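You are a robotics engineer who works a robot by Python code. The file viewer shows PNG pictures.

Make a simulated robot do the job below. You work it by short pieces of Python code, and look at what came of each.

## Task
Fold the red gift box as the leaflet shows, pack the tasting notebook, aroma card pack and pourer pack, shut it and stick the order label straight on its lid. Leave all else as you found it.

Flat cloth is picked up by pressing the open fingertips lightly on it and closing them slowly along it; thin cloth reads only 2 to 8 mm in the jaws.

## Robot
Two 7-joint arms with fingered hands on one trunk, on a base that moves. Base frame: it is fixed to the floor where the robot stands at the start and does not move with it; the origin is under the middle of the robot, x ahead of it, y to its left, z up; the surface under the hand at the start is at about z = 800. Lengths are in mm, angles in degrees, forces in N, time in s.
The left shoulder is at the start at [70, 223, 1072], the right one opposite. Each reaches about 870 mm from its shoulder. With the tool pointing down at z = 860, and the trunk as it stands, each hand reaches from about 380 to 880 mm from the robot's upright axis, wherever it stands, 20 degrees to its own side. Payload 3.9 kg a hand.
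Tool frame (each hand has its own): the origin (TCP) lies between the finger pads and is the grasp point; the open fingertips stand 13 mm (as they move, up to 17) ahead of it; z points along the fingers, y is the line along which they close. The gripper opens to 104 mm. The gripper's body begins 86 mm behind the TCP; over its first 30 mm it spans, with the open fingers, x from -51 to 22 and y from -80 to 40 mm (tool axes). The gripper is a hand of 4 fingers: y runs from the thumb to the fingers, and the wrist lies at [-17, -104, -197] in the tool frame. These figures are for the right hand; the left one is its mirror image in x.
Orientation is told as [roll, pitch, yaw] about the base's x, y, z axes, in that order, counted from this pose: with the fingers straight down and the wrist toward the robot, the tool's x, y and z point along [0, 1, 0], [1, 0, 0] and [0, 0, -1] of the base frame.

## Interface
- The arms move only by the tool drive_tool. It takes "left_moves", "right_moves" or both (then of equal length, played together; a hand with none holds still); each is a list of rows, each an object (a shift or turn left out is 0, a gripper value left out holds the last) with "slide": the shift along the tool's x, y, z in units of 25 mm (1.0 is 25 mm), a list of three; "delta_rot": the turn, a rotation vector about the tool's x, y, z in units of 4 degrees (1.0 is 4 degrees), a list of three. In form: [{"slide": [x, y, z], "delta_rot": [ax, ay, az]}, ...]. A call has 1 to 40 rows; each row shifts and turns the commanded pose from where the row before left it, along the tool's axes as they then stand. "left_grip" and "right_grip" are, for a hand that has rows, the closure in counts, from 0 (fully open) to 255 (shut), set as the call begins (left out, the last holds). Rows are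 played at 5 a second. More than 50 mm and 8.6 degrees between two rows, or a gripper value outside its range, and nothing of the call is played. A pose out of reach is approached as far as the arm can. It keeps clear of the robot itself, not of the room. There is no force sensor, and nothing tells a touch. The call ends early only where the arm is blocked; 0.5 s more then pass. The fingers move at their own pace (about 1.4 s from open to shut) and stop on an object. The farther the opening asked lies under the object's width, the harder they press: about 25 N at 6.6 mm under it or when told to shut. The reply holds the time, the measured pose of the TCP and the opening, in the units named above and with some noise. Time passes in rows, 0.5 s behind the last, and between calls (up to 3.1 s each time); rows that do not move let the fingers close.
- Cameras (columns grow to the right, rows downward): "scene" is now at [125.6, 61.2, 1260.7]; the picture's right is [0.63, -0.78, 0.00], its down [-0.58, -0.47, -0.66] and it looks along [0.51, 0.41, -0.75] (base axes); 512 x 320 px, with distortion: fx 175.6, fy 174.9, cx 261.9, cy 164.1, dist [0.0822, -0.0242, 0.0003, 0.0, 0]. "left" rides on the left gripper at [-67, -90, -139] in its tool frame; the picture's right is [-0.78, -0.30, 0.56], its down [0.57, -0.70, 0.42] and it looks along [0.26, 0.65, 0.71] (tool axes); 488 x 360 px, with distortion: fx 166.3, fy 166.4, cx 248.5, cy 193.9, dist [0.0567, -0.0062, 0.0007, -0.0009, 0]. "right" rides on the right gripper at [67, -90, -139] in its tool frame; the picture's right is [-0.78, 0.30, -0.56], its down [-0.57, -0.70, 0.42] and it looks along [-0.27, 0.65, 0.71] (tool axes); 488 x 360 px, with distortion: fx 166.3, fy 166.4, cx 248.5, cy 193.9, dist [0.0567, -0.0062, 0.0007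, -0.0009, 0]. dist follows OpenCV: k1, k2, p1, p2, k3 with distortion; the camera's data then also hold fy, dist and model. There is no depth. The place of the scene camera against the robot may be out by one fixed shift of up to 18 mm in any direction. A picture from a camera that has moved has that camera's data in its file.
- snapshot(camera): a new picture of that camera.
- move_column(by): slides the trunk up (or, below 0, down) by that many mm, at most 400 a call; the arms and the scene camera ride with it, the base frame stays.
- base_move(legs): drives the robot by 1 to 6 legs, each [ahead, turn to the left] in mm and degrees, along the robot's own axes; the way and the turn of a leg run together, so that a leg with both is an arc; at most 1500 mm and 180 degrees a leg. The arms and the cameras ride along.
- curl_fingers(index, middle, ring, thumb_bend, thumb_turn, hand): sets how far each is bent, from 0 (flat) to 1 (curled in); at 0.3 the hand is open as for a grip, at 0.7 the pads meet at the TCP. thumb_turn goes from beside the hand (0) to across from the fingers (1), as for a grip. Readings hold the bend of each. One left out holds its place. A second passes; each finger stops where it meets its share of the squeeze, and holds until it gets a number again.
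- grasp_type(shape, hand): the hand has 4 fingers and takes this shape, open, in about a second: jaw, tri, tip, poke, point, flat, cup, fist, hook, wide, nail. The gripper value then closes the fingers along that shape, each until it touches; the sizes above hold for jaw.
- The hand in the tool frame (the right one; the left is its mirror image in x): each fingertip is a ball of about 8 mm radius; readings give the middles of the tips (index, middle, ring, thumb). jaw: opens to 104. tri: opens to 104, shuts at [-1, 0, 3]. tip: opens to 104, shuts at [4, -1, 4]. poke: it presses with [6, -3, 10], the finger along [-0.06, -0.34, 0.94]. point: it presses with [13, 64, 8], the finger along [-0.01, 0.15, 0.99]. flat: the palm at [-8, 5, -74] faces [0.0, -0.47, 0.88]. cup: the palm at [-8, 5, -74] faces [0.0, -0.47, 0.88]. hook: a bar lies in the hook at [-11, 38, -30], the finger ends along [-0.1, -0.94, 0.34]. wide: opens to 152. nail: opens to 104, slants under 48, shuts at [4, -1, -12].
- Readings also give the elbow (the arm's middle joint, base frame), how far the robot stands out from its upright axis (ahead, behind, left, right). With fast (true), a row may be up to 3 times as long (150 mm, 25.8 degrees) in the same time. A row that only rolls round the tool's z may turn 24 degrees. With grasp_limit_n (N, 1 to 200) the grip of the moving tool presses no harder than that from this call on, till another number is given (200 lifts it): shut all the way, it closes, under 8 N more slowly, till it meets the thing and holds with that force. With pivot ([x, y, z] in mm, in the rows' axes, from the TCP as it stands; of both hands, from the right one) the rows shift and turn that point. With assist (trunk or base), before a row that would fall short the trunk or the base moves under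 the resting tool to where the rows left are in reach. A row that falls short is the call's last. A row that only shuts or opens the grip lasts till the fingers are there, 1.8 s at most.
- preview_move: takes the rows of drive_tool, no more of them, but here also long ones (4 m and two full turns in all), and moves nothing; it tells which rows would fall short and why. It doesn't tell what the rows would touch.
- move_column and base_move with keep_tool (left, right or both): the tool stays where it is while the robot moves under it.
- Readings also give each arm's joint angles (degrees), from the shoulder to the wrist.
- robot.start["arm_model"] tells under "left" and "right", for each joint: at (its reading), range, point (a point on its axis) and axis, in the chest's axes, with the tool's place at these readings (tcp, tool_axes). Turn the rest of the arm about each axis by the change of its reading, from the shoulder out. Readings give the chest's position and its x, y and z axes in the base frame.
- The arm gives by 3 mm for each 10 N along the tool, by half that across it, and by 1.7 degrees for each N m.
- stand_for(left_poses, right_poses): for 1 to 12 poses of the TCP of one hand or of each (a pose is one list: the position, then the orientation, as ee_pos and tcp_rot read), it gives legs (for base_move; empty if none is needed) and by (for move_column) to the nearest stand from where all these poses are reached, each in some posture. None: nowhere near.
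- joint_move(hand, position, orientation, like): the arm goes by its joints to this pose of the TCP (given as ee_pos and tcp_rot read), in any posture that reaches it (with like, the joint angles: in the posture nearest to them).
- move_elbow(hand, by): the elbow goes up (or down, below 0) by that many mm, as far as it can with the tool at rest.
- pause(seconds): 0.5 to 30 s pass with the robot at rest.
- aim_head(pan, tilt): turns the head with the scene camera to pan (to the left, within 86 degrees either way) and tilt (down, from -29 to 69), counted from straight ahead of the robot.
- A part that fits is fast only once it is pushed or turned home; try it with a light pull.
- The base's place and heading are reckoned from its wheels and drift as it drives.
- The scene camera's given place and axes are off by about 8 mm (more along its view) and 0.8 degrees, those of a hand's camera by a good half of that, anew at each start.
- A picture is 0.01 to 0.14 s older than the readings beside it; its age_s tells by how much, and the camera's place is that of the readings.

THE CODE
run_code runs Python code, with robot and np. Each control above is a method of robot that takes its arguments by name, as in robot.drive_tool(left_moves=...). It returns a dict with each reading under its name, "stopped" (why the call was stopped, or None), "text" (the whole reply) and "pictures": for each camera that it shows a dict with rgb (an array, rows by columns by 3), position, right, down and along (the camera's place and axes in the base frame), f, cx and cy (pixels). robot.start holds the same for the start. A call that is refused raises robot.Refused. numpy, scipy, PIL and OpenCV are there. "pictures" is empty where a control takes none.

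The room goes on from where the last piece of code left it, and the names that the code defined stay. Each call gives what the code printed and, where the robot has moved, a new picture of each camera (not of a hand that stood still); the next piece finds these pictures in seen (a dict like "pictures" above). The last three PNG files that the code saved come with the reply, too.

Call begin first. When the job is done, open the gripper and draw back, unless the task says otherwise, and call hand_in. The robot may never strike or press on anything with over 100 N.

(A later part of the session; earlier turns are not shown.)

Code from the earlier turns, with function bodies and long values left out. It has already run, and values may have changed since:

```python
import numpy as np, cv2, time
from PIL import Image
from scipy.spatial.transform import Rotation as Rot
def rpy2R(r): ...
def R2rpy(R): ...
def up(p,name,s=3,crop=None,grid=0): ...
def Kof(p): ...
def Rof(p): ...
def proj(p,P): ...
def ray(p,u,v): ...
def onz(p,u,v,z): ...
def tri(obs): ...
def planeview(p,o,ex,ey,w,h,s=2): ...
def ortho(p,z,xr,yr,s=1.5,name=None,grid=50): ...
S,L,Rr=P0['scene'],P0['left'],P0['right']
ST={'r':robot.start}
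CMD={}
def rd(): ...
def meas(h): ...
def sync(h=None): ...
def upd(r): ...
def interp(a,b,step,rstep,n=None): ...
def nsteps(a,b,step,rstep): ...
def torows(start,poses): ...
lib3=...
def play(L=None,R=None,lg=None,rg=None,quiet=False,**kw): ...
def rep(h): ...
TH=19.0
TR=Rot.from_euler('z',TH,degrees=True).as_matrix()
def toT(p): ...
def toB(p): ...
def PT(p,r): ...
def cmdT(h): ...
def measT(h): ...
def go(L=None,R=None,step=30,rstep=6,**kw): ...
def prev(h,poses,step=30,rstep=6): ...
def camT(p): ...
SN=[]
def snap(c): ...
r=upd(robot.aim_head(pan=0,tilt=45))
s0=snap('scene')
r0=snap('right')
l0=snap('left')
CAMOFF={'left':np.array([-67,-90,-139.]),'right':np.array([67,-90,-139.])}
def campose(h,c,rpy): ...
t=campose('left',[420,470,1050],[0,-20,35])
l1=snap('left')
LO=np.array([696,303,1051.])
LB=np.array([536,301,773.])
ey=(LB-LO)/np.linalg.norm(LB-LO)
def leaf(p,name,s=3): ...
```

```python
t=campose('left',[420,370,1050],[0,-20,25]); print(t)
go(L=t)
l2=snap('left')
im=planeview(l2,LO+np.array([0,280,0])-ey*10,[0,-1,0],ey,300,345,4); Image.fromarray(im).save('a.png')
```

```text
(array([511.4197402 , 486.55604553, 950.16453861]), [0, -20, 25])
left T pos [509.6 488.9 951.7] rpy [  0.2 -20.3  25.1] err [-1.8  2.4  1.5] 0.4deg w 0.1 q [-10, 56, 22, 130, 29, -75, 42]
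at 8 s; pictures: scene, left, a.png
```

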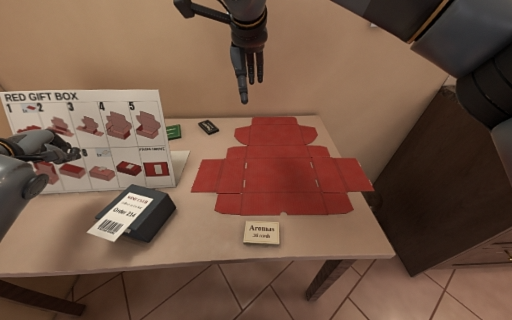

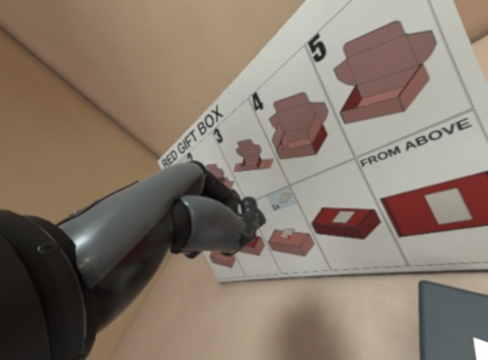

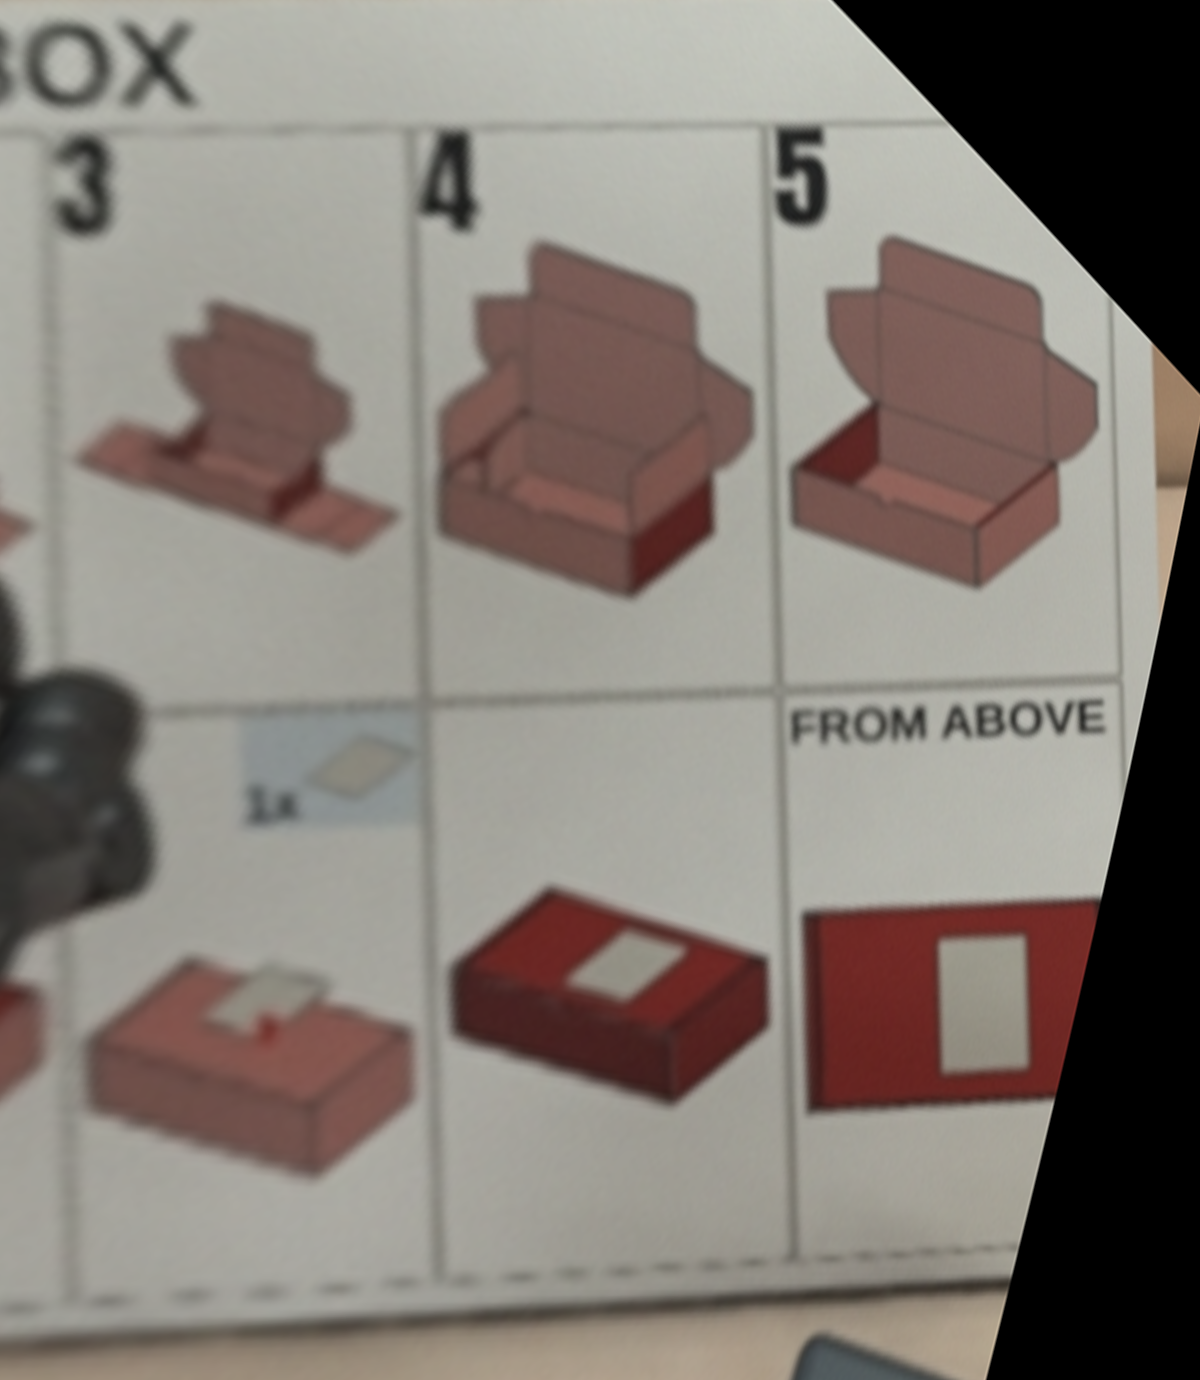

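```python
go(L=([400,420,1090],[0,-10,0]))
lib4 = r'''
AM=robot.start['arm_model']
def _rot(ax,a):
    x,y,z=ax;c=np.cos(a);s=np.sin(a);C=1-c
    return np.array([[c+x*x*C,x*y*C-z*s,x*z*C+y*s],[y*x*C+z*s,c+y*y*C,y*z*C-x*s],[z*x*C-y*s,z*y*C+x*s,c+z*z*C]])
AX={h:np.array(AM[h]['axis'])/np.linalg.norm(AM[h]['axis'],axis=1)[:,None] for h in AM}
PTS={h:np.array(AM[h]['point'],float) for h in AM}
Q0={h:np.array(AM[h]['at']) for h in AM}
QR={h:np.array(AM[h]['range']) for h in AM}
def fk(h,q):
    R=np.eye(3);t=np.zeros(3);pts=[];axs=[]
    for i in range(7):
        p=PTS[h][i];a=AX[h][i]
        pts.append(R@p+t);axs.append(R@a)
        Ri=_rot(a,np.radians(q[i]-Q0[h][i])); t=R@(p-Ri@p)+t; R=R@Ri
    return R@np.array(AM[h]['tcp'])+t, R@np.array(AM[h]['tool_axes']).T, np.array(pts),np.array(axs)
def chestT():
    r=rd(); return toT(r['chest position']), TR.T@np.array(r['chest axes']).T
def ik(h,p,R,q0,chest=None,it=60,marg=3):
    c,C=chest if chest is not None else chestT()
    R=np.asarray(R,float); R=rpy2R(R) if R.shape==(3,) else R
    p=C.T@(np.asarray(p,float)-c);R=C.T@R
    q=np.array(q0,float);lo=QR[h][:,0]+marg;hi=QR[h][:,1]-marg
    for _ in range(it):
        x,X,pts,axs=fk(h,q)
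        e=np.r_[(p-x)/300,Rot.from_matrix(R@X.T).as_rotvec()]
        if np.linalg.norm(e)<1e-3:break
        J=np.r_[np.cross(axs,x-pts).T/300,axs.T]
        w=np.ones(7)
        for k in range(2):
            Jw=J*w; dq=w*(Jw.T@np.linalg.solve(Jw@Jw.T+2e-3*np.eye(6),e))
            bad=((q>=hi-1e-6)&(dq>0))|((q<=lo+1e-6)&(dq<0))
            if not bad.any():break
            w[bad]=0
        m=np.abs(dq).max()
        if m>0.4:dq*=0.4/m
        q=np.clip(q+np.degrees(dq),lo,hi)
    return q,np.linalg.norm(e[:3])*300,np.degrees(np.linalg.norm(e[3:]))
def armpts(h,q=None,chest=None):
    c,C=chest if chest is not None else chestT()
    q=rd()[h+'_joint angles'] if q is None else q
    x,X,pts,axs=fk(h,q); return pts@C.T+c, C@x+c
def iks(h,p,R,n=20,chest=None,seed=0):
    rg=np.random.default_rng(seed);out=[]
    for i in range(n):
        q,e,a=ik(h,p,R,rg.uniform(QR[h][:,0],QR[h][:,1]),chest)
        if e<1 and a<.5: out.append(q)
    return out
def tips(h):
    p,R=measT(h); return np.array(rd()[h+'_fingertips'])@R.T+p
'''
open('lib4.py','w').write(lib4); exec(lib4)
for h in AM: print(np.round(armpts(h)[0]),armpts(h)[1],measT(h)[0])
upd(robot.move_column(by=130)); sync()
rep('left');rep('right'); print(rd()['chest position'])
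```

```text
left T pos [ 399.6  421.9 1089.5] rpy [ 0.2 -9.8 -0.1] err [-0.4  1.9 -0.5] 0.3deg w 0.1 q [-5, 66, 55, 136, 81, -100, 25]
[[  71.  154. 1074.]
 [  69.  224. 1074.]
 [  63.  303. 1039.]
 [  69.  498.  978.]
 [ 134.  479. 1069.]
 [ 263.  438. 1267.]
 [ 303.  438. 1229.]] [ 399.49021645  421.5949753  1090.99007729] [ 399.62277114  421.88018535 1089.5       ]
[[  71. -153. 1074.]
 [  91. -215. 1099.]
 [ 168. -240. 1129.]
 [ 355. -269. 1208.]
 [ 433. -200. 1250.]
 [ 511.   22. 1295.]
 [ 544.   22. 1251.]] [ 615.74107929   38.9907387  1098.22302099] [ 616.01380743   38.86282358 1096.2       ]
left T pos [ 399.2  421.8 1219.2] rpy [ 0.2 -9.9 -0. ] err [0. 0. 0.] 0.0deg w 0.1 q [-6, 67, 55, 136, 82, -100, 25]
right T pos [ 615.3   38.8 1226.4] rpy [0.1 0.  0.1] err [0. 0. 0.] 0.0deg w 103.5 q [106, 39, -66, 70, -105, 87, -127]
[0.7, 1.8, 1201.7]
at 13 s; pictures: scene, right, left
```

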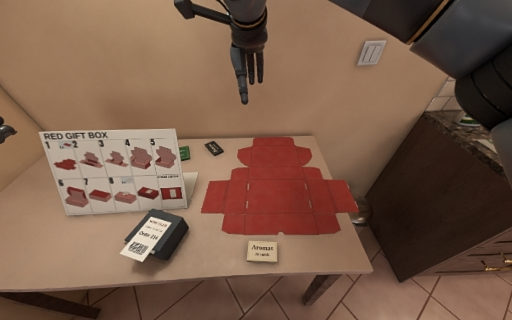

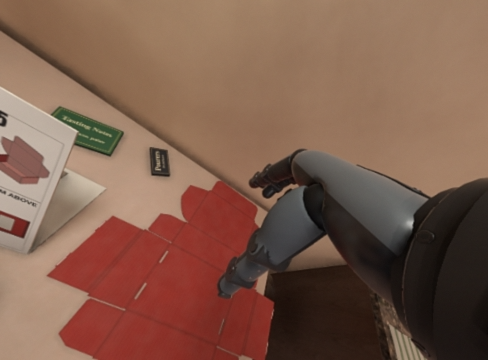

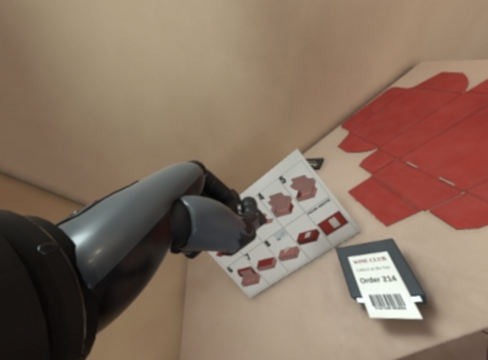

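```python
CAL=[s0,r0,l0,snap('scene'),snap('right'),snap('left')]
for t in [([580,-200,1000],[0,0,0]),([560,-200,920],[0,0,30]),([620,-60,920],[0,10,40]),([640,-150,900],[0,0,-20])]:
    print(prev('right',t)[:100])
    go(R=t); robot.pause(seconds=0.5); CAL.append(snap('right')); CAL.append(snap('scene'))
def mosaic(ps,name,s=1.5,cols=2):
    ims=[cv2.resize(p['rgb'] if isinstance(p,dict) else p,None,fx=s,fy=s,interpolation=cv2.INTER_CUBIC) for p in ps]
    H=max(i.shape[0] for i in ims);W=max(i.shape[1] for i in ims)
    rows=(len(ims)+cols-1)//cols
    M=np.zeros((rows*H,cols*W,3),np.uint8)
    for k,i in enumerate(ims): M[k//cols*H:k//cols*H+i.shape[0],k%cols*W:k%cols*W+i.shape[1]]=i
    Image.fromarray(M).save(name)
mosaic(CAL[6::2],'a.png')
```

```text
every row is in reach
right fingertips at the last pose, as now bent (base frame): [[664.0, 29.0, 99
right T pos [ 579.4 -200.8 1002.4] rpy [0.1 0.  0.1] err [-0.6 -0.8  2.4] 0.1deg w 103.5 q [74, 80, -71, 107, -111, 59, -129]
every row is in reach
right fingertips at the last pose, as now bent (base frame): [[623.0, 44.0, 91
right T pos [ 558.7 -199.5  920.8] rpy [-0.1  0.1 29.4] err [-1.3  0.5  0.8] 0.6deg w 103.8 q [63, 81, -75, 102, -94, 36, -172]
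right hand would fall short: row 1 (row 1: joint 7 at its end (1 is at the shoulder); short by 82.0 
right T pos [ 588.3 -130.3  921.6] rpy [-0.6  4.9 34.4] err [-31.7 -70.3   1.6] 7.5deg w 103.8 q [73, 66, -82, 91, -93, 42, -172]
every row is in reach
right fingertips at the last pose, as now bent (base frame): [[701.0, -9.0, 90
right T pos [ 601.8 -222.2  899.3] rpy [  4.2  -2.8 -25.5] err [-38.2 -72.2  -0.7] 7.4deg w 103.8 q [75, 71, -84, 102, -130, 62, -90]
at 23 s; pictures: scene, right, a.png
```

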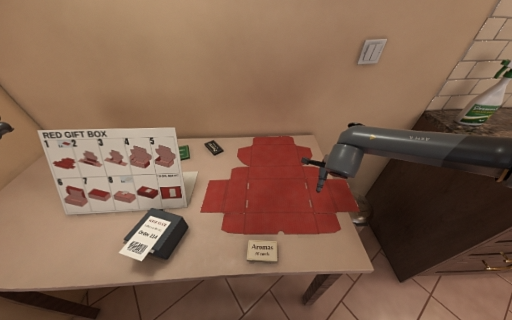

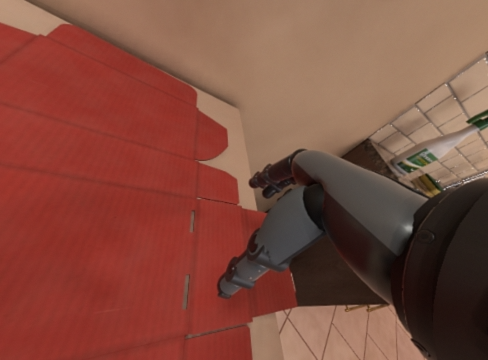

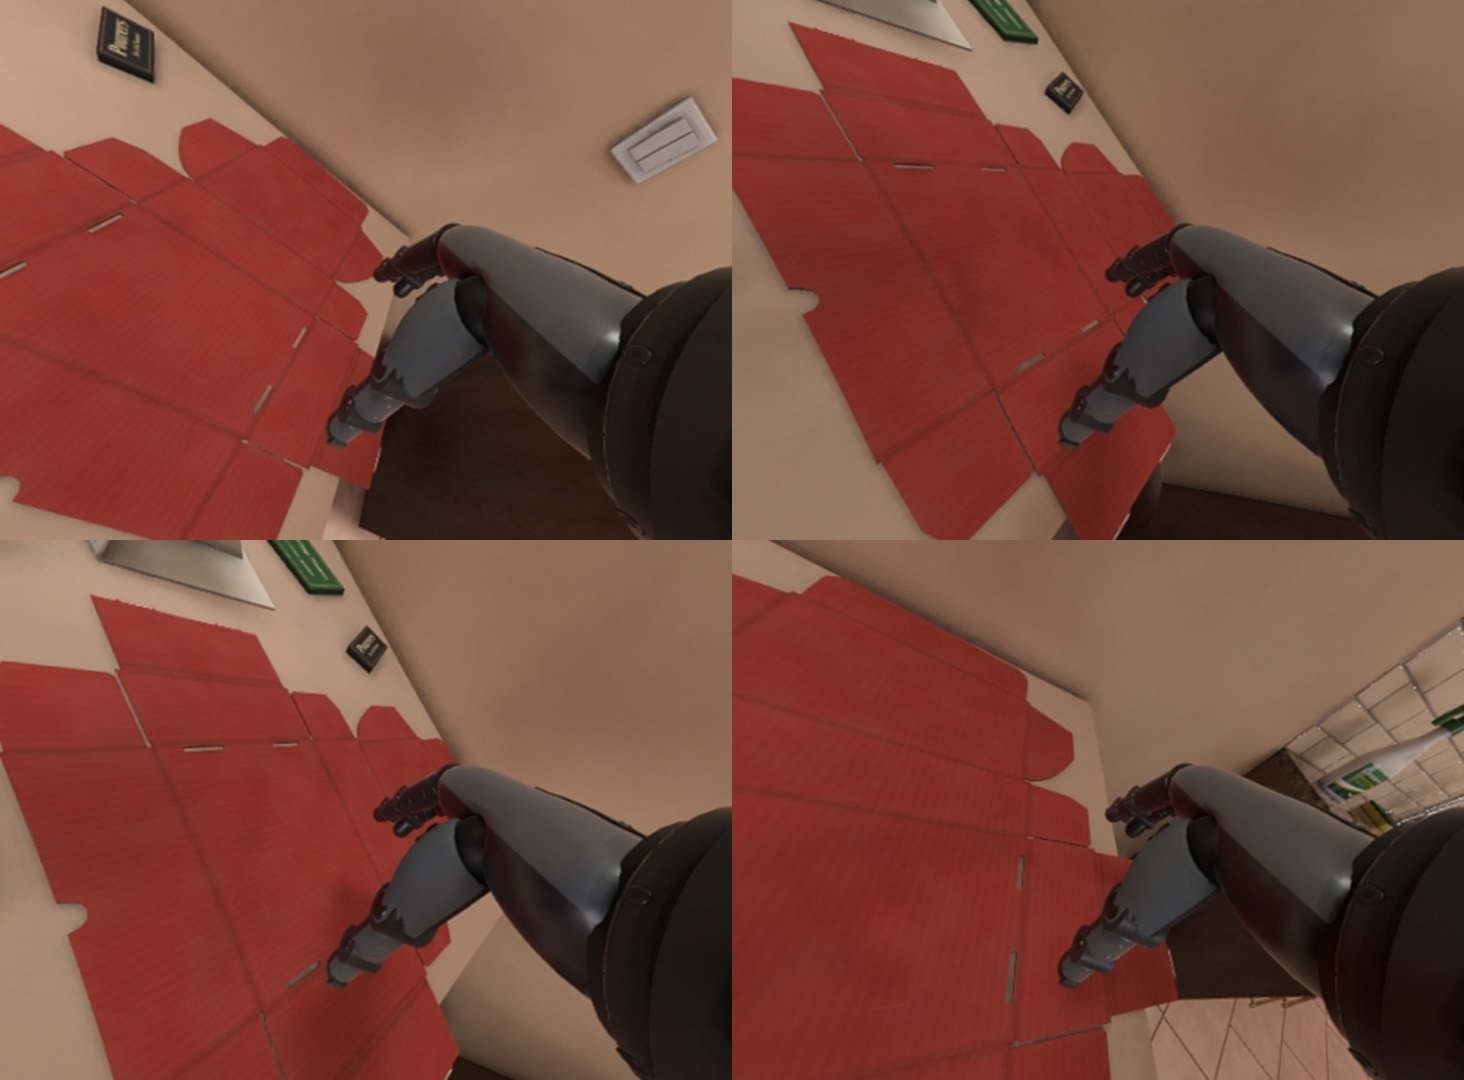

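```python
sync()
r=go(R=([560,-300,1000],[0,0,-10])); print(r['text'])
q=np.array(rd()['right_joint angles']); 
qf=q.copy(); qf[4]+=180; qf[5]*=-1; qf[6]+=180
print(ik('right',*measT('right'),qf))
def jmove(h,p,r,like=None):
    P,Rm=PT(p,r); a=dict(hand=h,position=[float(v) for v in P],orientation=[float(v) for v in R2rpy(Rm)])
    if like is not None: a['like']=[float(v) for v in like]
    x=upd(robot.joint_move(**a)); CMD[h]=(P,Rm); rep(h); return x
r=jmove('right',[560,-300,1000],[0,0,-10],like=qf); print(r['text'][:300])
```

```text
Traceback (most recent call last):
  File "code10", line 2, in <module>
    sync()
    ~~~~^^
KeyError: 'left_ee_pos'
at 23 s; pictures: none, as the robot has not moved
```

```python
print(rd().keys(), rd()['text'])
def upd(r):
    m=dict(ST['r']); m.update(r); ST['r']=m
    if r.get('stopped'): print('STOPPED:',r['stopped'])
    return r
def snap(c):
    r=robot.snapshot(camera=c); p=camT(r['pictures'][c]); p['cam']=c; p['rd']={k:v for k,v in rd().items() if k not in('pictures','text')}
    SN.append(p); p['id']=len(SN)-1
    return p
def wait(s=0.5): return upd(robot.pause(seconds=s))
wait()
sync()
r=go(R=([560,-300,1000],[0,0,-10])); print(r['text'][:200])
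q=np.array(rd()['right_joint angles']); 
qf=q.copy(); qf[4]+=180; qf[5]*=-1; qf[6]+=180
print(ik('right',*measT('right'),qf))
def jmove(h,p,r,like=None):
    P,Rm=PT(p,r); a=dict(hand=h,position=[float(v) for v in P],orientation=[float(v) for v in R2rpy(Rm)])
    if like is not None: a['like']=[float(v) for v in like]
    x=upd(robot.joint_move(**a)); CMD[h]=(P,Rm); rep(h); return x
r=jmove('right',[560,-300,1000],[0,0,-10],like=qf); print(r['text'][:300])
```

```text
dict_keys(['stopped', 'text', 'taken', 'pictures']) taken
right T pos [ 559.2 -299.5 1001.4] rpy [ 0.1 -0.2 -9.9] err [-0.8  0.5  1.4] 0.2deg w 103.8 q [79, 95, -81, 110, -107, 53, -128]
t: 24.6
left_ee_pos: [241.1, 527.1, 1218.8]
left_tcp_rot: [0.1, -10.0, 19.0]
left_gripper_width: 0.1
left_shape: fist
left_bend: [0.99, 1.0, 1.0, 0.84, 0.84]
left_fingertips: [[-8.3, -4.8, -54.8], [9.
(array([ 73.62034108,  96.57765279, -84.71027397, 129.09631074,
        54.0664911 , -55.01737454,  75.67188134]), np.float64(0.0032698492275172507), np.float64(0.001010087627491213))
right T pos [ 562.1 -299.7 1000.1] rpy [  0.   -0.1 -10. ] err [2.1 0.3 0.1] 0.1deg w 103.8 q [64, 96, -74, 129, 54, -57, 74]
t: 29.9
left_ee_pos: [241.4, 527.5, 1218.6]
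left_tcp_rot: [0.2, -10.0, 19.0]
left_gripper_width: 0.1
left_shape: fist
left_bend: [0.99, 1.0, 1.0, 0.84, 0.84]
left_fingertips: [[-8.3, -4.8, -54.8], [9.9, -6.4, -55.6], [30.6, -8.7, -62.1], [-20.7, 15.1, -17.7]]
left_joint angles: [-5.2, 67.4, 55.5, 13
at 30 s; pictures: scene, right
```

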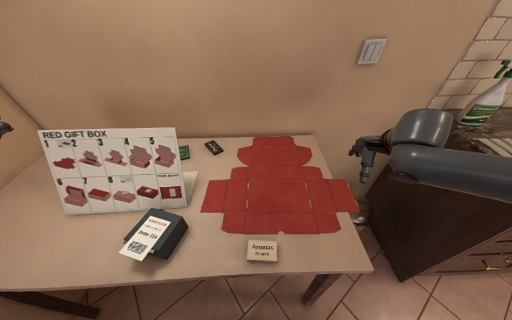

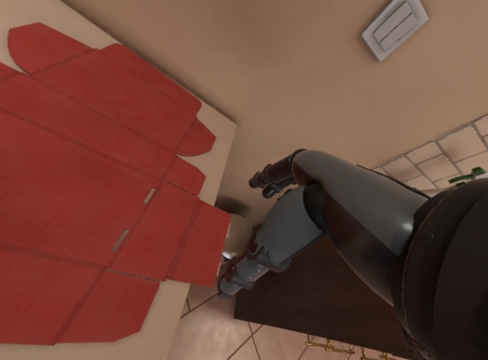

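```python
def play(L=None,R=None,lg=None,rg=None,quiet=False,**kw):
    n=max(len(L or []),len(R or []))
    if L: L=list(L)+[L[-1]]*(n-len(L))
    if R: R=list(R)+[R[-1]]*(n-len(R))
    r=None; ST['bad']=False
    for i in range(0,n,40):
        a=dict(kw)
        if L:
            a['left_moves']=torows(CMD['left'],L[i:i+40])
            if lg is not None: a['left_grip']=lg
        if R:
            a['right_moves']=torows(CMD['right'],R[i:i+40])
            if rg is not None: a['right_grip']=rg
        r=upd(robot.drive_tool(**a))
        if L: CMD['left']=L[i:i+40][-1]
        if R: CMD['right']=R[i:i+40][-1]
        extra=[l for l in r['text'].split('\n') if l.split(':')[0] not in r and l.strip()]
        if extra: print('MSG',extra)
        if r.get('stopped') or 'short' in r['text']:
            ST['bad']=True
            for h,u in (('left',L),('right',R)):
                if u: rep(h); sync(h)
            raise RuntimeError('move ended early')
    if not quiet:
        for h,u in (('left',L),('right',R)):
            if u: rep(h)
    return r
CAL.append(snap('right'))
upd(robot.grasp_type(shape='jaw',hand='left'))
q,e,a=ik('left',[500,200,1130],[0,0,0],[64,70,74,129,-54,57,-74]); print(q,e,a)
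jmove('left',[500,200,1130],[0,0,0],like=q)
CAL.append(snap('left'))
```

```text
[  42.32526226   65.2478026    -7.383584    118.21499166 -116.40606506
  100.57853067 -139.94773363] 0.06708916988611421 0.022046608988101145
left T pos [ 499.6  199.6 1130. ] rpy [0.1 0.1 0.1] err [-0.4 -0.4  0. ] 0.2deg w 96.6 q [44, 69, -10, 118, -114, 98, -138]
at 37 s; pictures: scene, left
```

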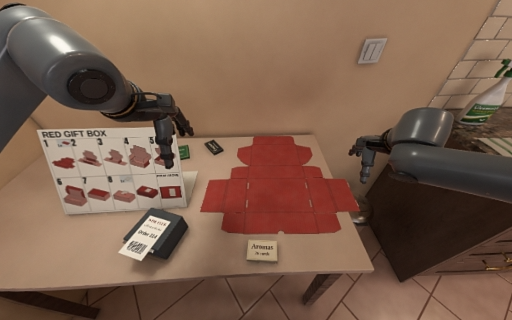

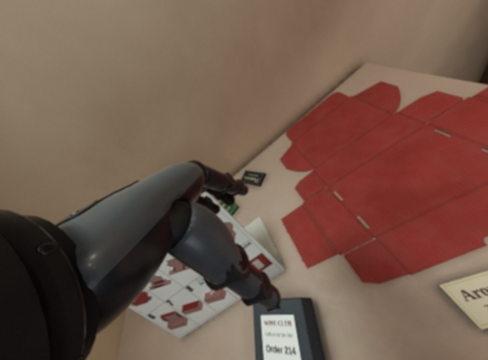

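```python
wait(); print(rd()['left_gripper_width'],rd()['left_bend'],rd()['left_fingertips'])
for t in [([570,100,1000],[0,0,-10]),([600,100,920],[0,0,-40]),([640,60,900],[0,0,0])]:
    tx=prev('left',t); print(tx[:100])
    if 'short' in tx: continue
    go(L=t); wait(); CAL.append(snap('left')); CAL.append(snap('scene'))
print(np.round(armpts('left')[0]))
mosaic([p for p in CAL if p['cam']=='left'][-4:],'a.png')
```

```text
96.6 [0.3, 0.3, 0.3, 0.35, 0.97] [[-11.8, 59.7, 3.2], [11.0, 60.0, 4.6], [35.1, 59.8, 0.2], [-0.3, -60.5, 0.3]]
every row is in reach
left fingertips at the last pose, as now bent (base frame): [[567.0, 278.0, 99
left T pos [ 570.8  100.1 1000.1] rpy [  0.3   0.  -10. ] err [0.8 0.1 0.1] 0.3deg w 96.6 q [47, 51, -32, 106, -132, 82, -142]
left hand would fall short: row 1 (row 1: joint 7 at its end (1 is at the shoulder); short by 9.0 mm
every row is in reach
left fingertips at the last pose, as now bent (base frame): [[645.0, 273.0, 89
left T pos [641.1  61.6 899.4] rpy [ 0.   0.1 -0. ] err [ 1.1  1.6 -0.6] 0.1deg w 96.6 q [49, 35, -41, 85, -148, 75, -135]
[[  68.  153. 1203.]
 [  84.  221. 1210.]
 [ 146.  262. 1166.]
 [ 311.  338. 1071.]
 [ 407.  279. 1077.]
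 [ 535.   77. 1096.]
 [ 569.   77. 1052.]]
at 46 s; pictures: scene, left, a.png
```

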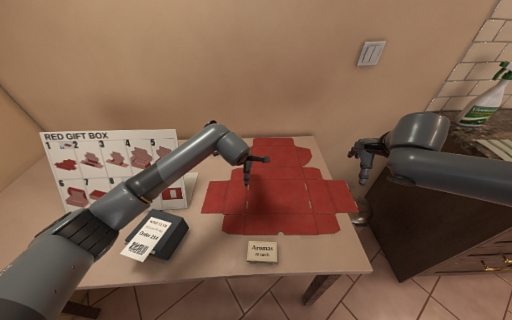

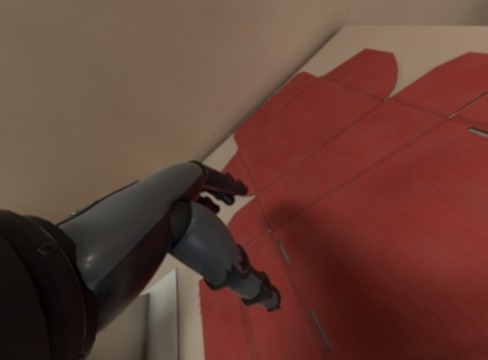

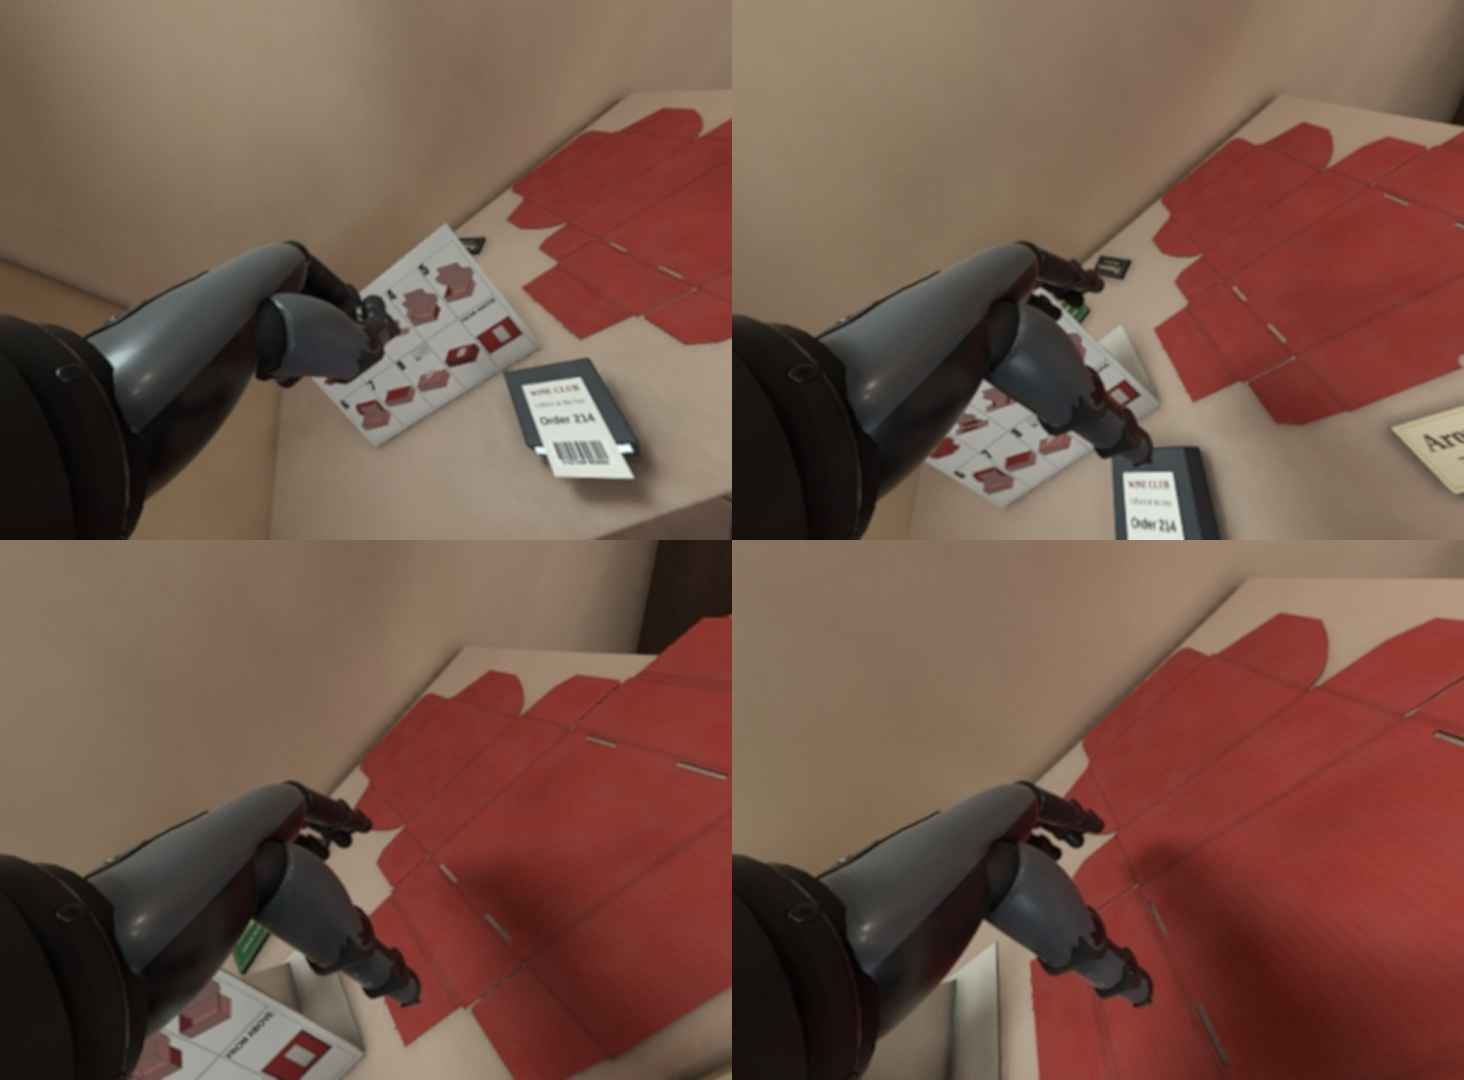

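```python
RC=[p for p in CAL if p['cam']=='right']; LC=[p for p in CAL if p['cam']=='left']; SC=[p for p in CAL if p['cam']=='scene']
print(len(RC),len(LC),len(SC))
print(tri([(RC[2],90/1.5,231/1.5),(RC[3],(983-732)/1.5,169/1.5),(RC[4],274/1.5,(746-540)/1.5)]))
print(tri([(RC[2],271/1.5,386/1.5),(RC[3],(1044-732)/1.5,356/1.5),(RC[4],318/1.5,(964-540)/1.5),(RC[5],(1014-732)/1.5,(953-540)/1.5)]))
ims=[ortho(p,780,(420,1080),(-420,280),1) for p in (RC[2],RC[3],LC[3],SC[1])]
mosaic(ims,'a.png',1)
```

```text
7 5 8
(array([625.65047875,  57.18261544, 808.26194794]), [array([ 0.2, -0. ]), array([-0.5, -0.2]), array([0.4, 0.2])])
(array([ 573.99656415, -186.98080394,  798.80337129]), [array([-0.2, -0. ]), array([-0.5,  0.4]), array([1.4, 0. ]), array([-0.8,  0.7])])
at 46 s; pictures: a.png
```

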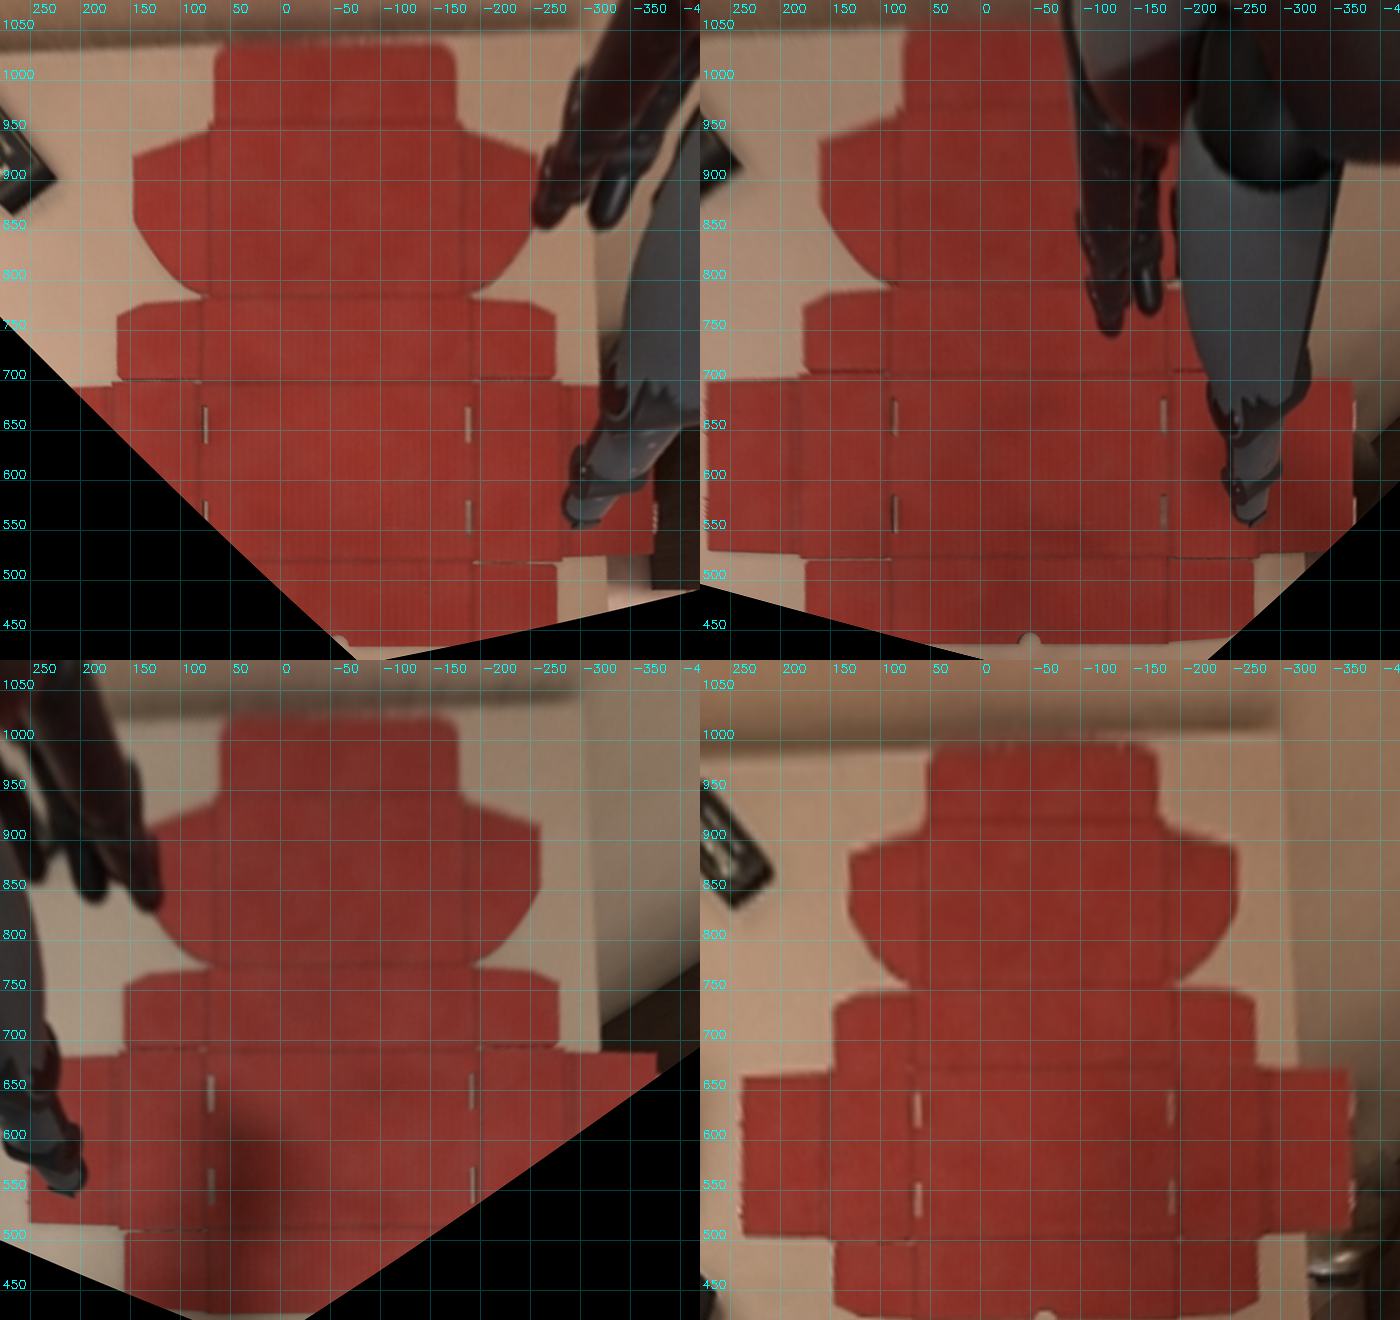

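```python
from scipy.optimize import least_squares
from scipy import ndimage as ndi
def redness(rgb):
    f=rgb.astype(float); return (f[...,0]-f[...,1])/(f[...,0]+f[...,1]+10)
def undist(p,uv):
    return cv2.undistortPointsIter(np.array(uv,float).reshape(-1,1,2),Kof(p),np.array(p['dist'],float),None,None,(3,50,1e-8))[:,0]
def edgepts(p):
    f=p['rgb'].astype(np.float32); rn=redness(p['rgb']); G=cv2.GaussianBlur(f[...,1],(0,0),0.5)
    m=(rn>0.3)&(f[...,0]>70)
    lab,n=ndi.label(m); 
    if n==0: return np.zeros((0,2))
    k=np.argmax(ndi.sum(m,lab,range(1,n+1)))+1; m=ndi.binary_fill_holes(lab==k)
    sm=cv2.GaussianBlur(m.astype(np.float32),(0,0),1.5); gy,gx=np.gradient(sm)
    c=max(cv2.findContours(m.astype(np.uint8),cv2.RETR_EXTERNAL,cv2.CHAIN_APPROX_NONE)[0],key=len)[:,0]
    out=[];ts=np.linspace(-3,4,29)
    for x,y in c:
        if x<6 or y<6 or x>m.shape[1]-7 or y>m.shape[0]-7: continue
        nn=-np.array([gx[y,x],gy[y,x]]); nn/=np.linalg.norm(nn)+1e-9
        co=[y+ts*nn[1],x+ts*nn[0]]
        g=ndi.map_coordinates(G,co,order=1); r=ndi.map_coordinates(rn,co,order=1)
        if g[-1]<90 or r[-1]>0.2 or r[-1]<0.02 or r[0]<0.35: continue
        th=(g[0]+g[-1])/2; i=np.argmax(g>th)
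        if i==0: continue
        t=ts[i-1]+(th-g[i-1])/(g[i]-g[i-1])*0.25
        out.append([x+t*nn[0],y+t*nn[1]])
    return np.array(out)
VIEWS=RC+LC+[SC[0],SC[1],SC[2]]
for p in VIEWS: p['E']=undist(p,edgepts(p))[::2]
print([len(p['E']) for p in VIEWS])
b_,h_=85,80
V0=np.array([(-165,0),(-165,126),(-159,185),(-148,209),(-87,209),(-81,218),(-81,298),(81,298),(81,218),(87,209),(148,209),(159,185),(163,126),(175,148),(200,172),(240,192),(295,192),(325,117),(392,115),(405,104),(405,0)],float)
def corr(p,e):
    q=dict(p); Rm=Rof(p).T; Rn=Rm@Rot.from_rotvec(np.radians(e[3:6])).as_matrix()
    q['position']=p['position']+Rm@e[:3]; q['right'],q['down'],q['along']=Rn.T
    if len(e)>6: q['position']=q['position']+e[6:9]
    return q
def segd(P,V):
    A=V[:-1];D=V[1:]-A
    t=np.clip(((P[:,None]-A)*D).sum(-1)/(D*D).sum(-1),0,1)
    d=P[:,None]-A-t[...,None]*D; dd=np.linalg.norm(d,axis=-1); j=dd.argmin(1); i=np.arange(len(P))
    s=np.sign(d[i,j,0]*D[j,1]-d[i,j,1]*D[j,0]); return dd[i,j]*s
CI={'right':0,'left':1,'scene':2}
def resid(x,det=False):
    cx,cy,an,z=x[:4]; E=x[4:22].reshape(3,6); dV=x[22:22+V0.size].reshape(-1,2); PE=x[22+V0.size:].reshape(-1,6)
    V=V0+dV; out=[]
    c,s=np.cos(np.radians(an)),np.sin(np.radians(an))
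    for k,p in enumerate(VIEWS):
        q=corr(p,E[CI[p['cam']]]+PE[k]); d=np.c_[p['E'],np.ones(len(p['E']))]@Rof(q)
        t=(z-q['position'][2])/d[:,2]; P=q['position'][:2]+d[:,:2]*t[:,None]-[cx,cy]
        U=np.c_[P@[c,s],np.abs(P@[-s,c])]
        out.append(segd(U,V)/(t/166*0.5))
    if det: return out
    return np.concatenate(out+[(E/np.array([[4,4,4,.5,.5,.5]]*2+[[15,15,15,1,1,1]])).ravel(),dV.ravel()/8,(PE/[.7,.7,.7,.12,.12,.12]).ravel()])
x0=np.r_[598,-58,0,800,np.zeros(18+V0.size+6*len(VIEWS))]
t0=time.time()
sol=least_squares(resid,x0,loss='soft_l1',f_scale=3,max_nfev=15)
sol=least_squares(resid,sol.x,loss='cauchy',f_scale=1.5,max_nfev=15)
x=sol.x; print(time.time()-t0,np.round(x[:4],2)); print(np.round(x[4:22].reshape(3,6),2)); print(np.round(V0+x[22:22+V0.size].reshape(-1,2),1).tolist())
print([round(float(np.median(np.abs(r))),2) for r in resid(x,True)])
print(np.round(x[22+V0.size:].reshape(-1,6),1))
```

```text
[197, 174, 240, 325, 329, 150, 258, 136, 172, 253, 207, 200, 207, 186, 181]
36.11758828163147 [ 5.9926e+02 -6.1620e+01  2.0000e-01  8.0058e+02]
[[  0.34   2.59  -1.82  -0.02  -0.16  -0.04]
 [  1.25  -6.52  -1.1    0.28  -0.11   0.16]
 [  0.96 -17.24   6.75   0.31  -0.18   0.35]]
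[[-165.6, -0.0], [-165.9, 113.0], [-159.8, 183.9], [-147.8, 208.2], [-87.2, 207.7], [-82.2, 216.1], [-78.8, 298.6], [78.2, 298.6], [81.1, 216.4], [86.2, 207.2], [146.8, 208.0], [159.5, 182.0], [162.6, 120.8], [178.6, 149.6], [201.0, 170.2], [236.4, 191.7], [297.6, 191.5], [324.8, 116.2], [389.6, 113.9], [403.7, 100.0], [415.2, 0.7]]
[0.2, 0.16, 0.17, 0.3, 0.2, 0.2, 0.17, 0.21, 0.21, 0.17, 0.22, 0.25, 0.23, 0.15, 0.14]
[[ 0.   0.2 -0.9 -0.  -0.  -0. ]
 [-0.1 -0.  -0.1 -0.   0.   0. ]
 [ 0.1 -0.3 -0.   0.1  0.1  0. ]
 [-0.5  0.2  0.1 -0.  -0.  -0. ]
 [ 0.2  0.   0.5  0.  -0.  -0. ]
 [ 0.2  0.2 -0.  -0.   0.  -0. ]
 [ 0.  -0.3  0.1  0.1 -0.  -0. ]
 [-0.1 -0.4  0.4  0.   0.   0. ]
 [ 0.   0.1 -0.1 -0.   0.   0.1]
 [ 0.2  0.2 -0.5 -0.  -0.   0. ]
 [-0.3  0.5  0.2 -0.  -0.1 -0. ]
 [ 0.2 -0.5 -0.1  0.   0.  -0. ]
 [ 0.1 -0.   0.2 -0.   0.   0. ]
 [-0.   0.1 -0.2  0.   0.   0. ]
 [-0.  -0.1  0.   0.  -0.  -0. ]]
at 46 s; pictures: none, as the robot has not moved
```

```python
CE={c:x[4:22].reshape(3,6)[i].copy() for c,i in CI.items()}
VB=V0+x[22:22+V0.size].reshape(-1,2)
RCc=[corr(p,CE['right']+x[22+V0.size:].reshape(-1,6)[k]) for k,p in enumerate(RC)]
def snap(c):
    r=robot.snapshot(camera=c); p=corr(camT(r['pictures'][c]),CE[c]); p['cam']=c; p['rd']={k:v for k,v in rd().items() if k not in('pictures','text')}
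    SN.append(p); p['id']=len(SN)-1
    return p
im=ortho(RCc[4],800.6,(420,790),(-260,260),2.8,None,20)
f=im.astype(float); Image.fromarray(np.clip((f-f.mean((0,1)))*2+f.mean((0,1)),0,255).astype(np.uint8)).save('a.png')
im=ortho(RCc[6],800.6,(420,1020),(-380,0),2.2,None,20)
f=im.astype(float); Image.fromarray(np.clip((f-f.mean((0,1)))*2+f.mean((0,1)),0,255).astype(np.uint8)).save('b.png')
```

```text
at 46 s; pictures: a.png, b.png
```

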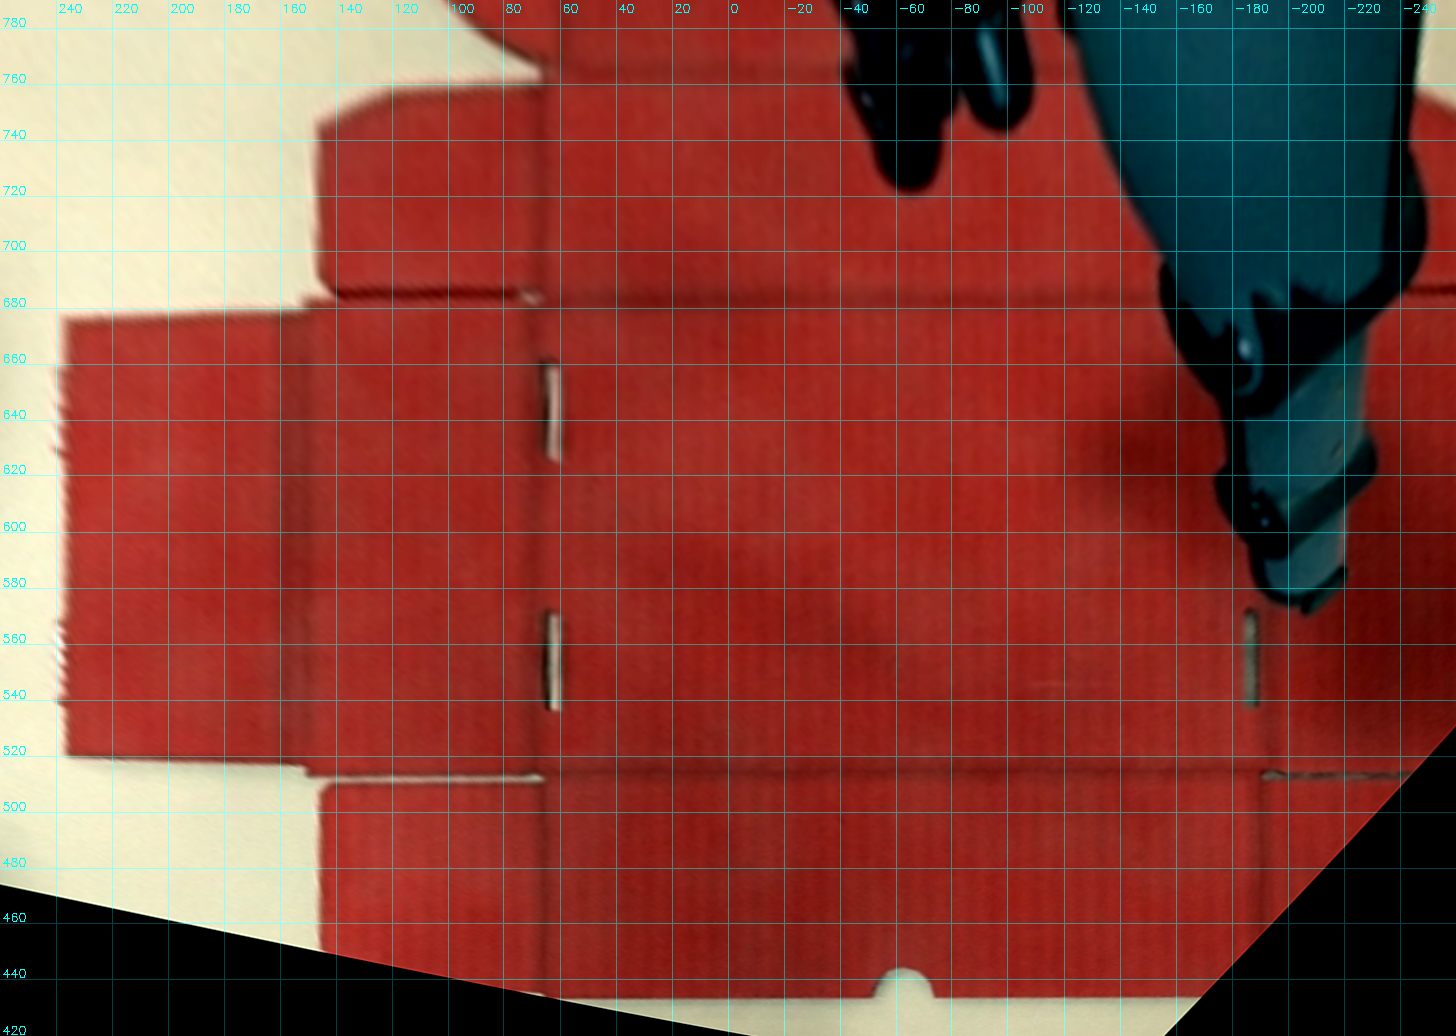

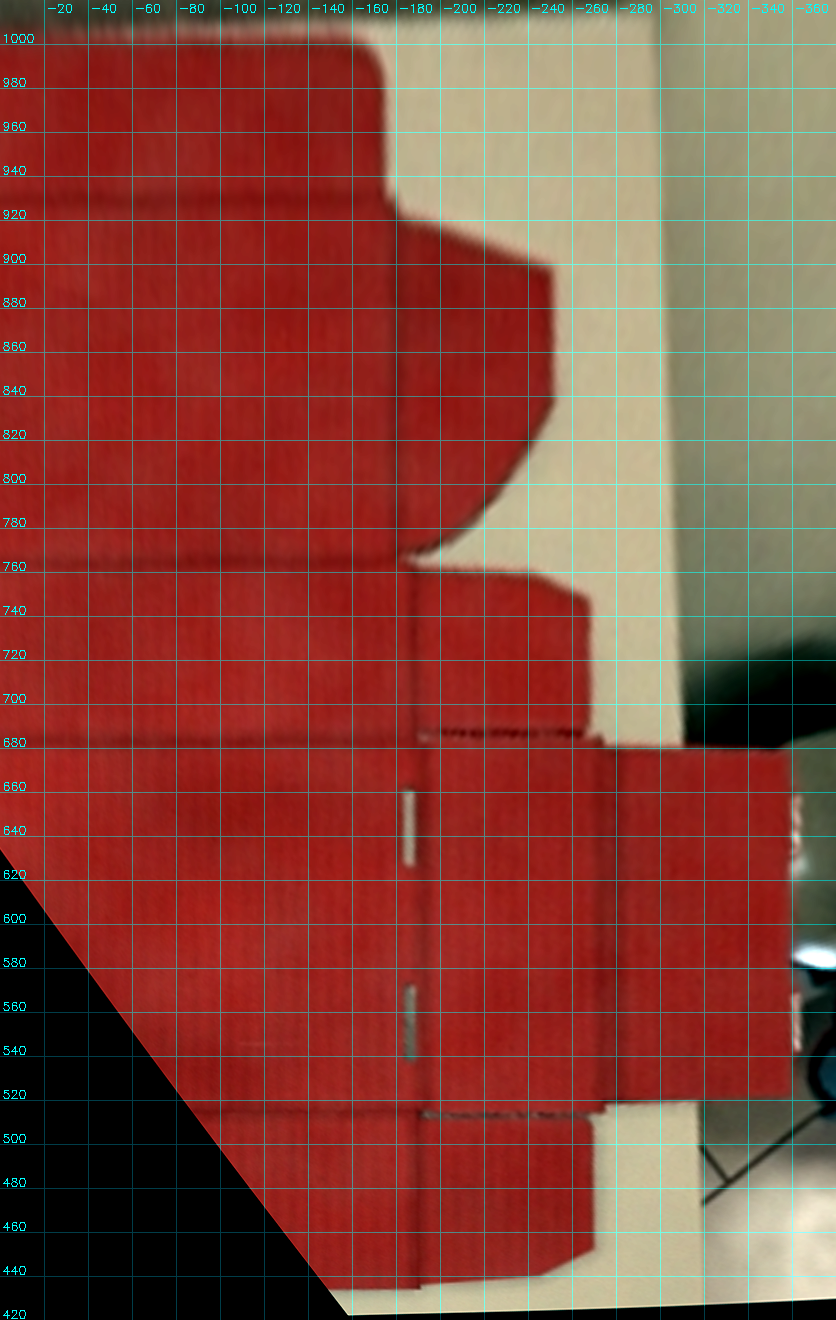

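```python
go(L=([480,230,1120],[0,0,0]))
t=([430,-30,1150],[0,0,80]); print(prev('right',t)[:200])
go(R=t); wait()
HS={}
def handview(p,h='right',xx=0,s=2.2):
    P,Rm=measT(h)
    im=planeview(p,P+Rm@[xx,140,-240],-Rm[:,1],Rm[:,2],320,280,s).copy()
    for y in range(-160,140,20):
        X=int((140-y)*s); cv2.line(im,(X,im.shape[0]-8),(X,im.shape[0]),(0,255,255),1); cv2.putText(im,str(y),(X-12,im.shape[0]-12),0,.35,(0,255,255),1)
    for z in range(-220,40,20):
        Y=int((z+240)*s); cv2.line(im,(0,Y),(8,Y),(0,255,255),1); cv2.putText(im,str(z),(10,Y+4),0,.35,(0,255,255),1)
    for tp in rd()[h+'_fingertips']: cv2.circle(im,(int((140-tp[1])*s),int((tp[2]+240)*s)),int(8*s),(0,255,0),1)
    return im
p=snap('scene'); Image.fromarray(handview(p)).save('a.png')
```

```text
left T pos [ 481.8  228.4 1119.4] rpy [0.1 0.1 0. ] err [ 1.8 -1.6 -0.6] 0.1deg w 96.6 q [32, 76, -2, 122, -110, 92, -140]
every row is in reach
right fingertips at the last pose, as now bent (base frame): [[395.0, 168.0, 1147.0], [418.0, 173.0, 1146.0], [442.0, 176.0, 1150.0], [426.0, 52.0, 1149.0]]
right T pos [ 428.6  -28.2 1150.5] rpy [-0.2  0.3 80.1] err [-1.4  1.8  0.5] 0.4deg w 103.8 q [84, 76, -54, 131, 116, -62, -4]
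at 56 s; pictures: scene, right, left, a.png
```

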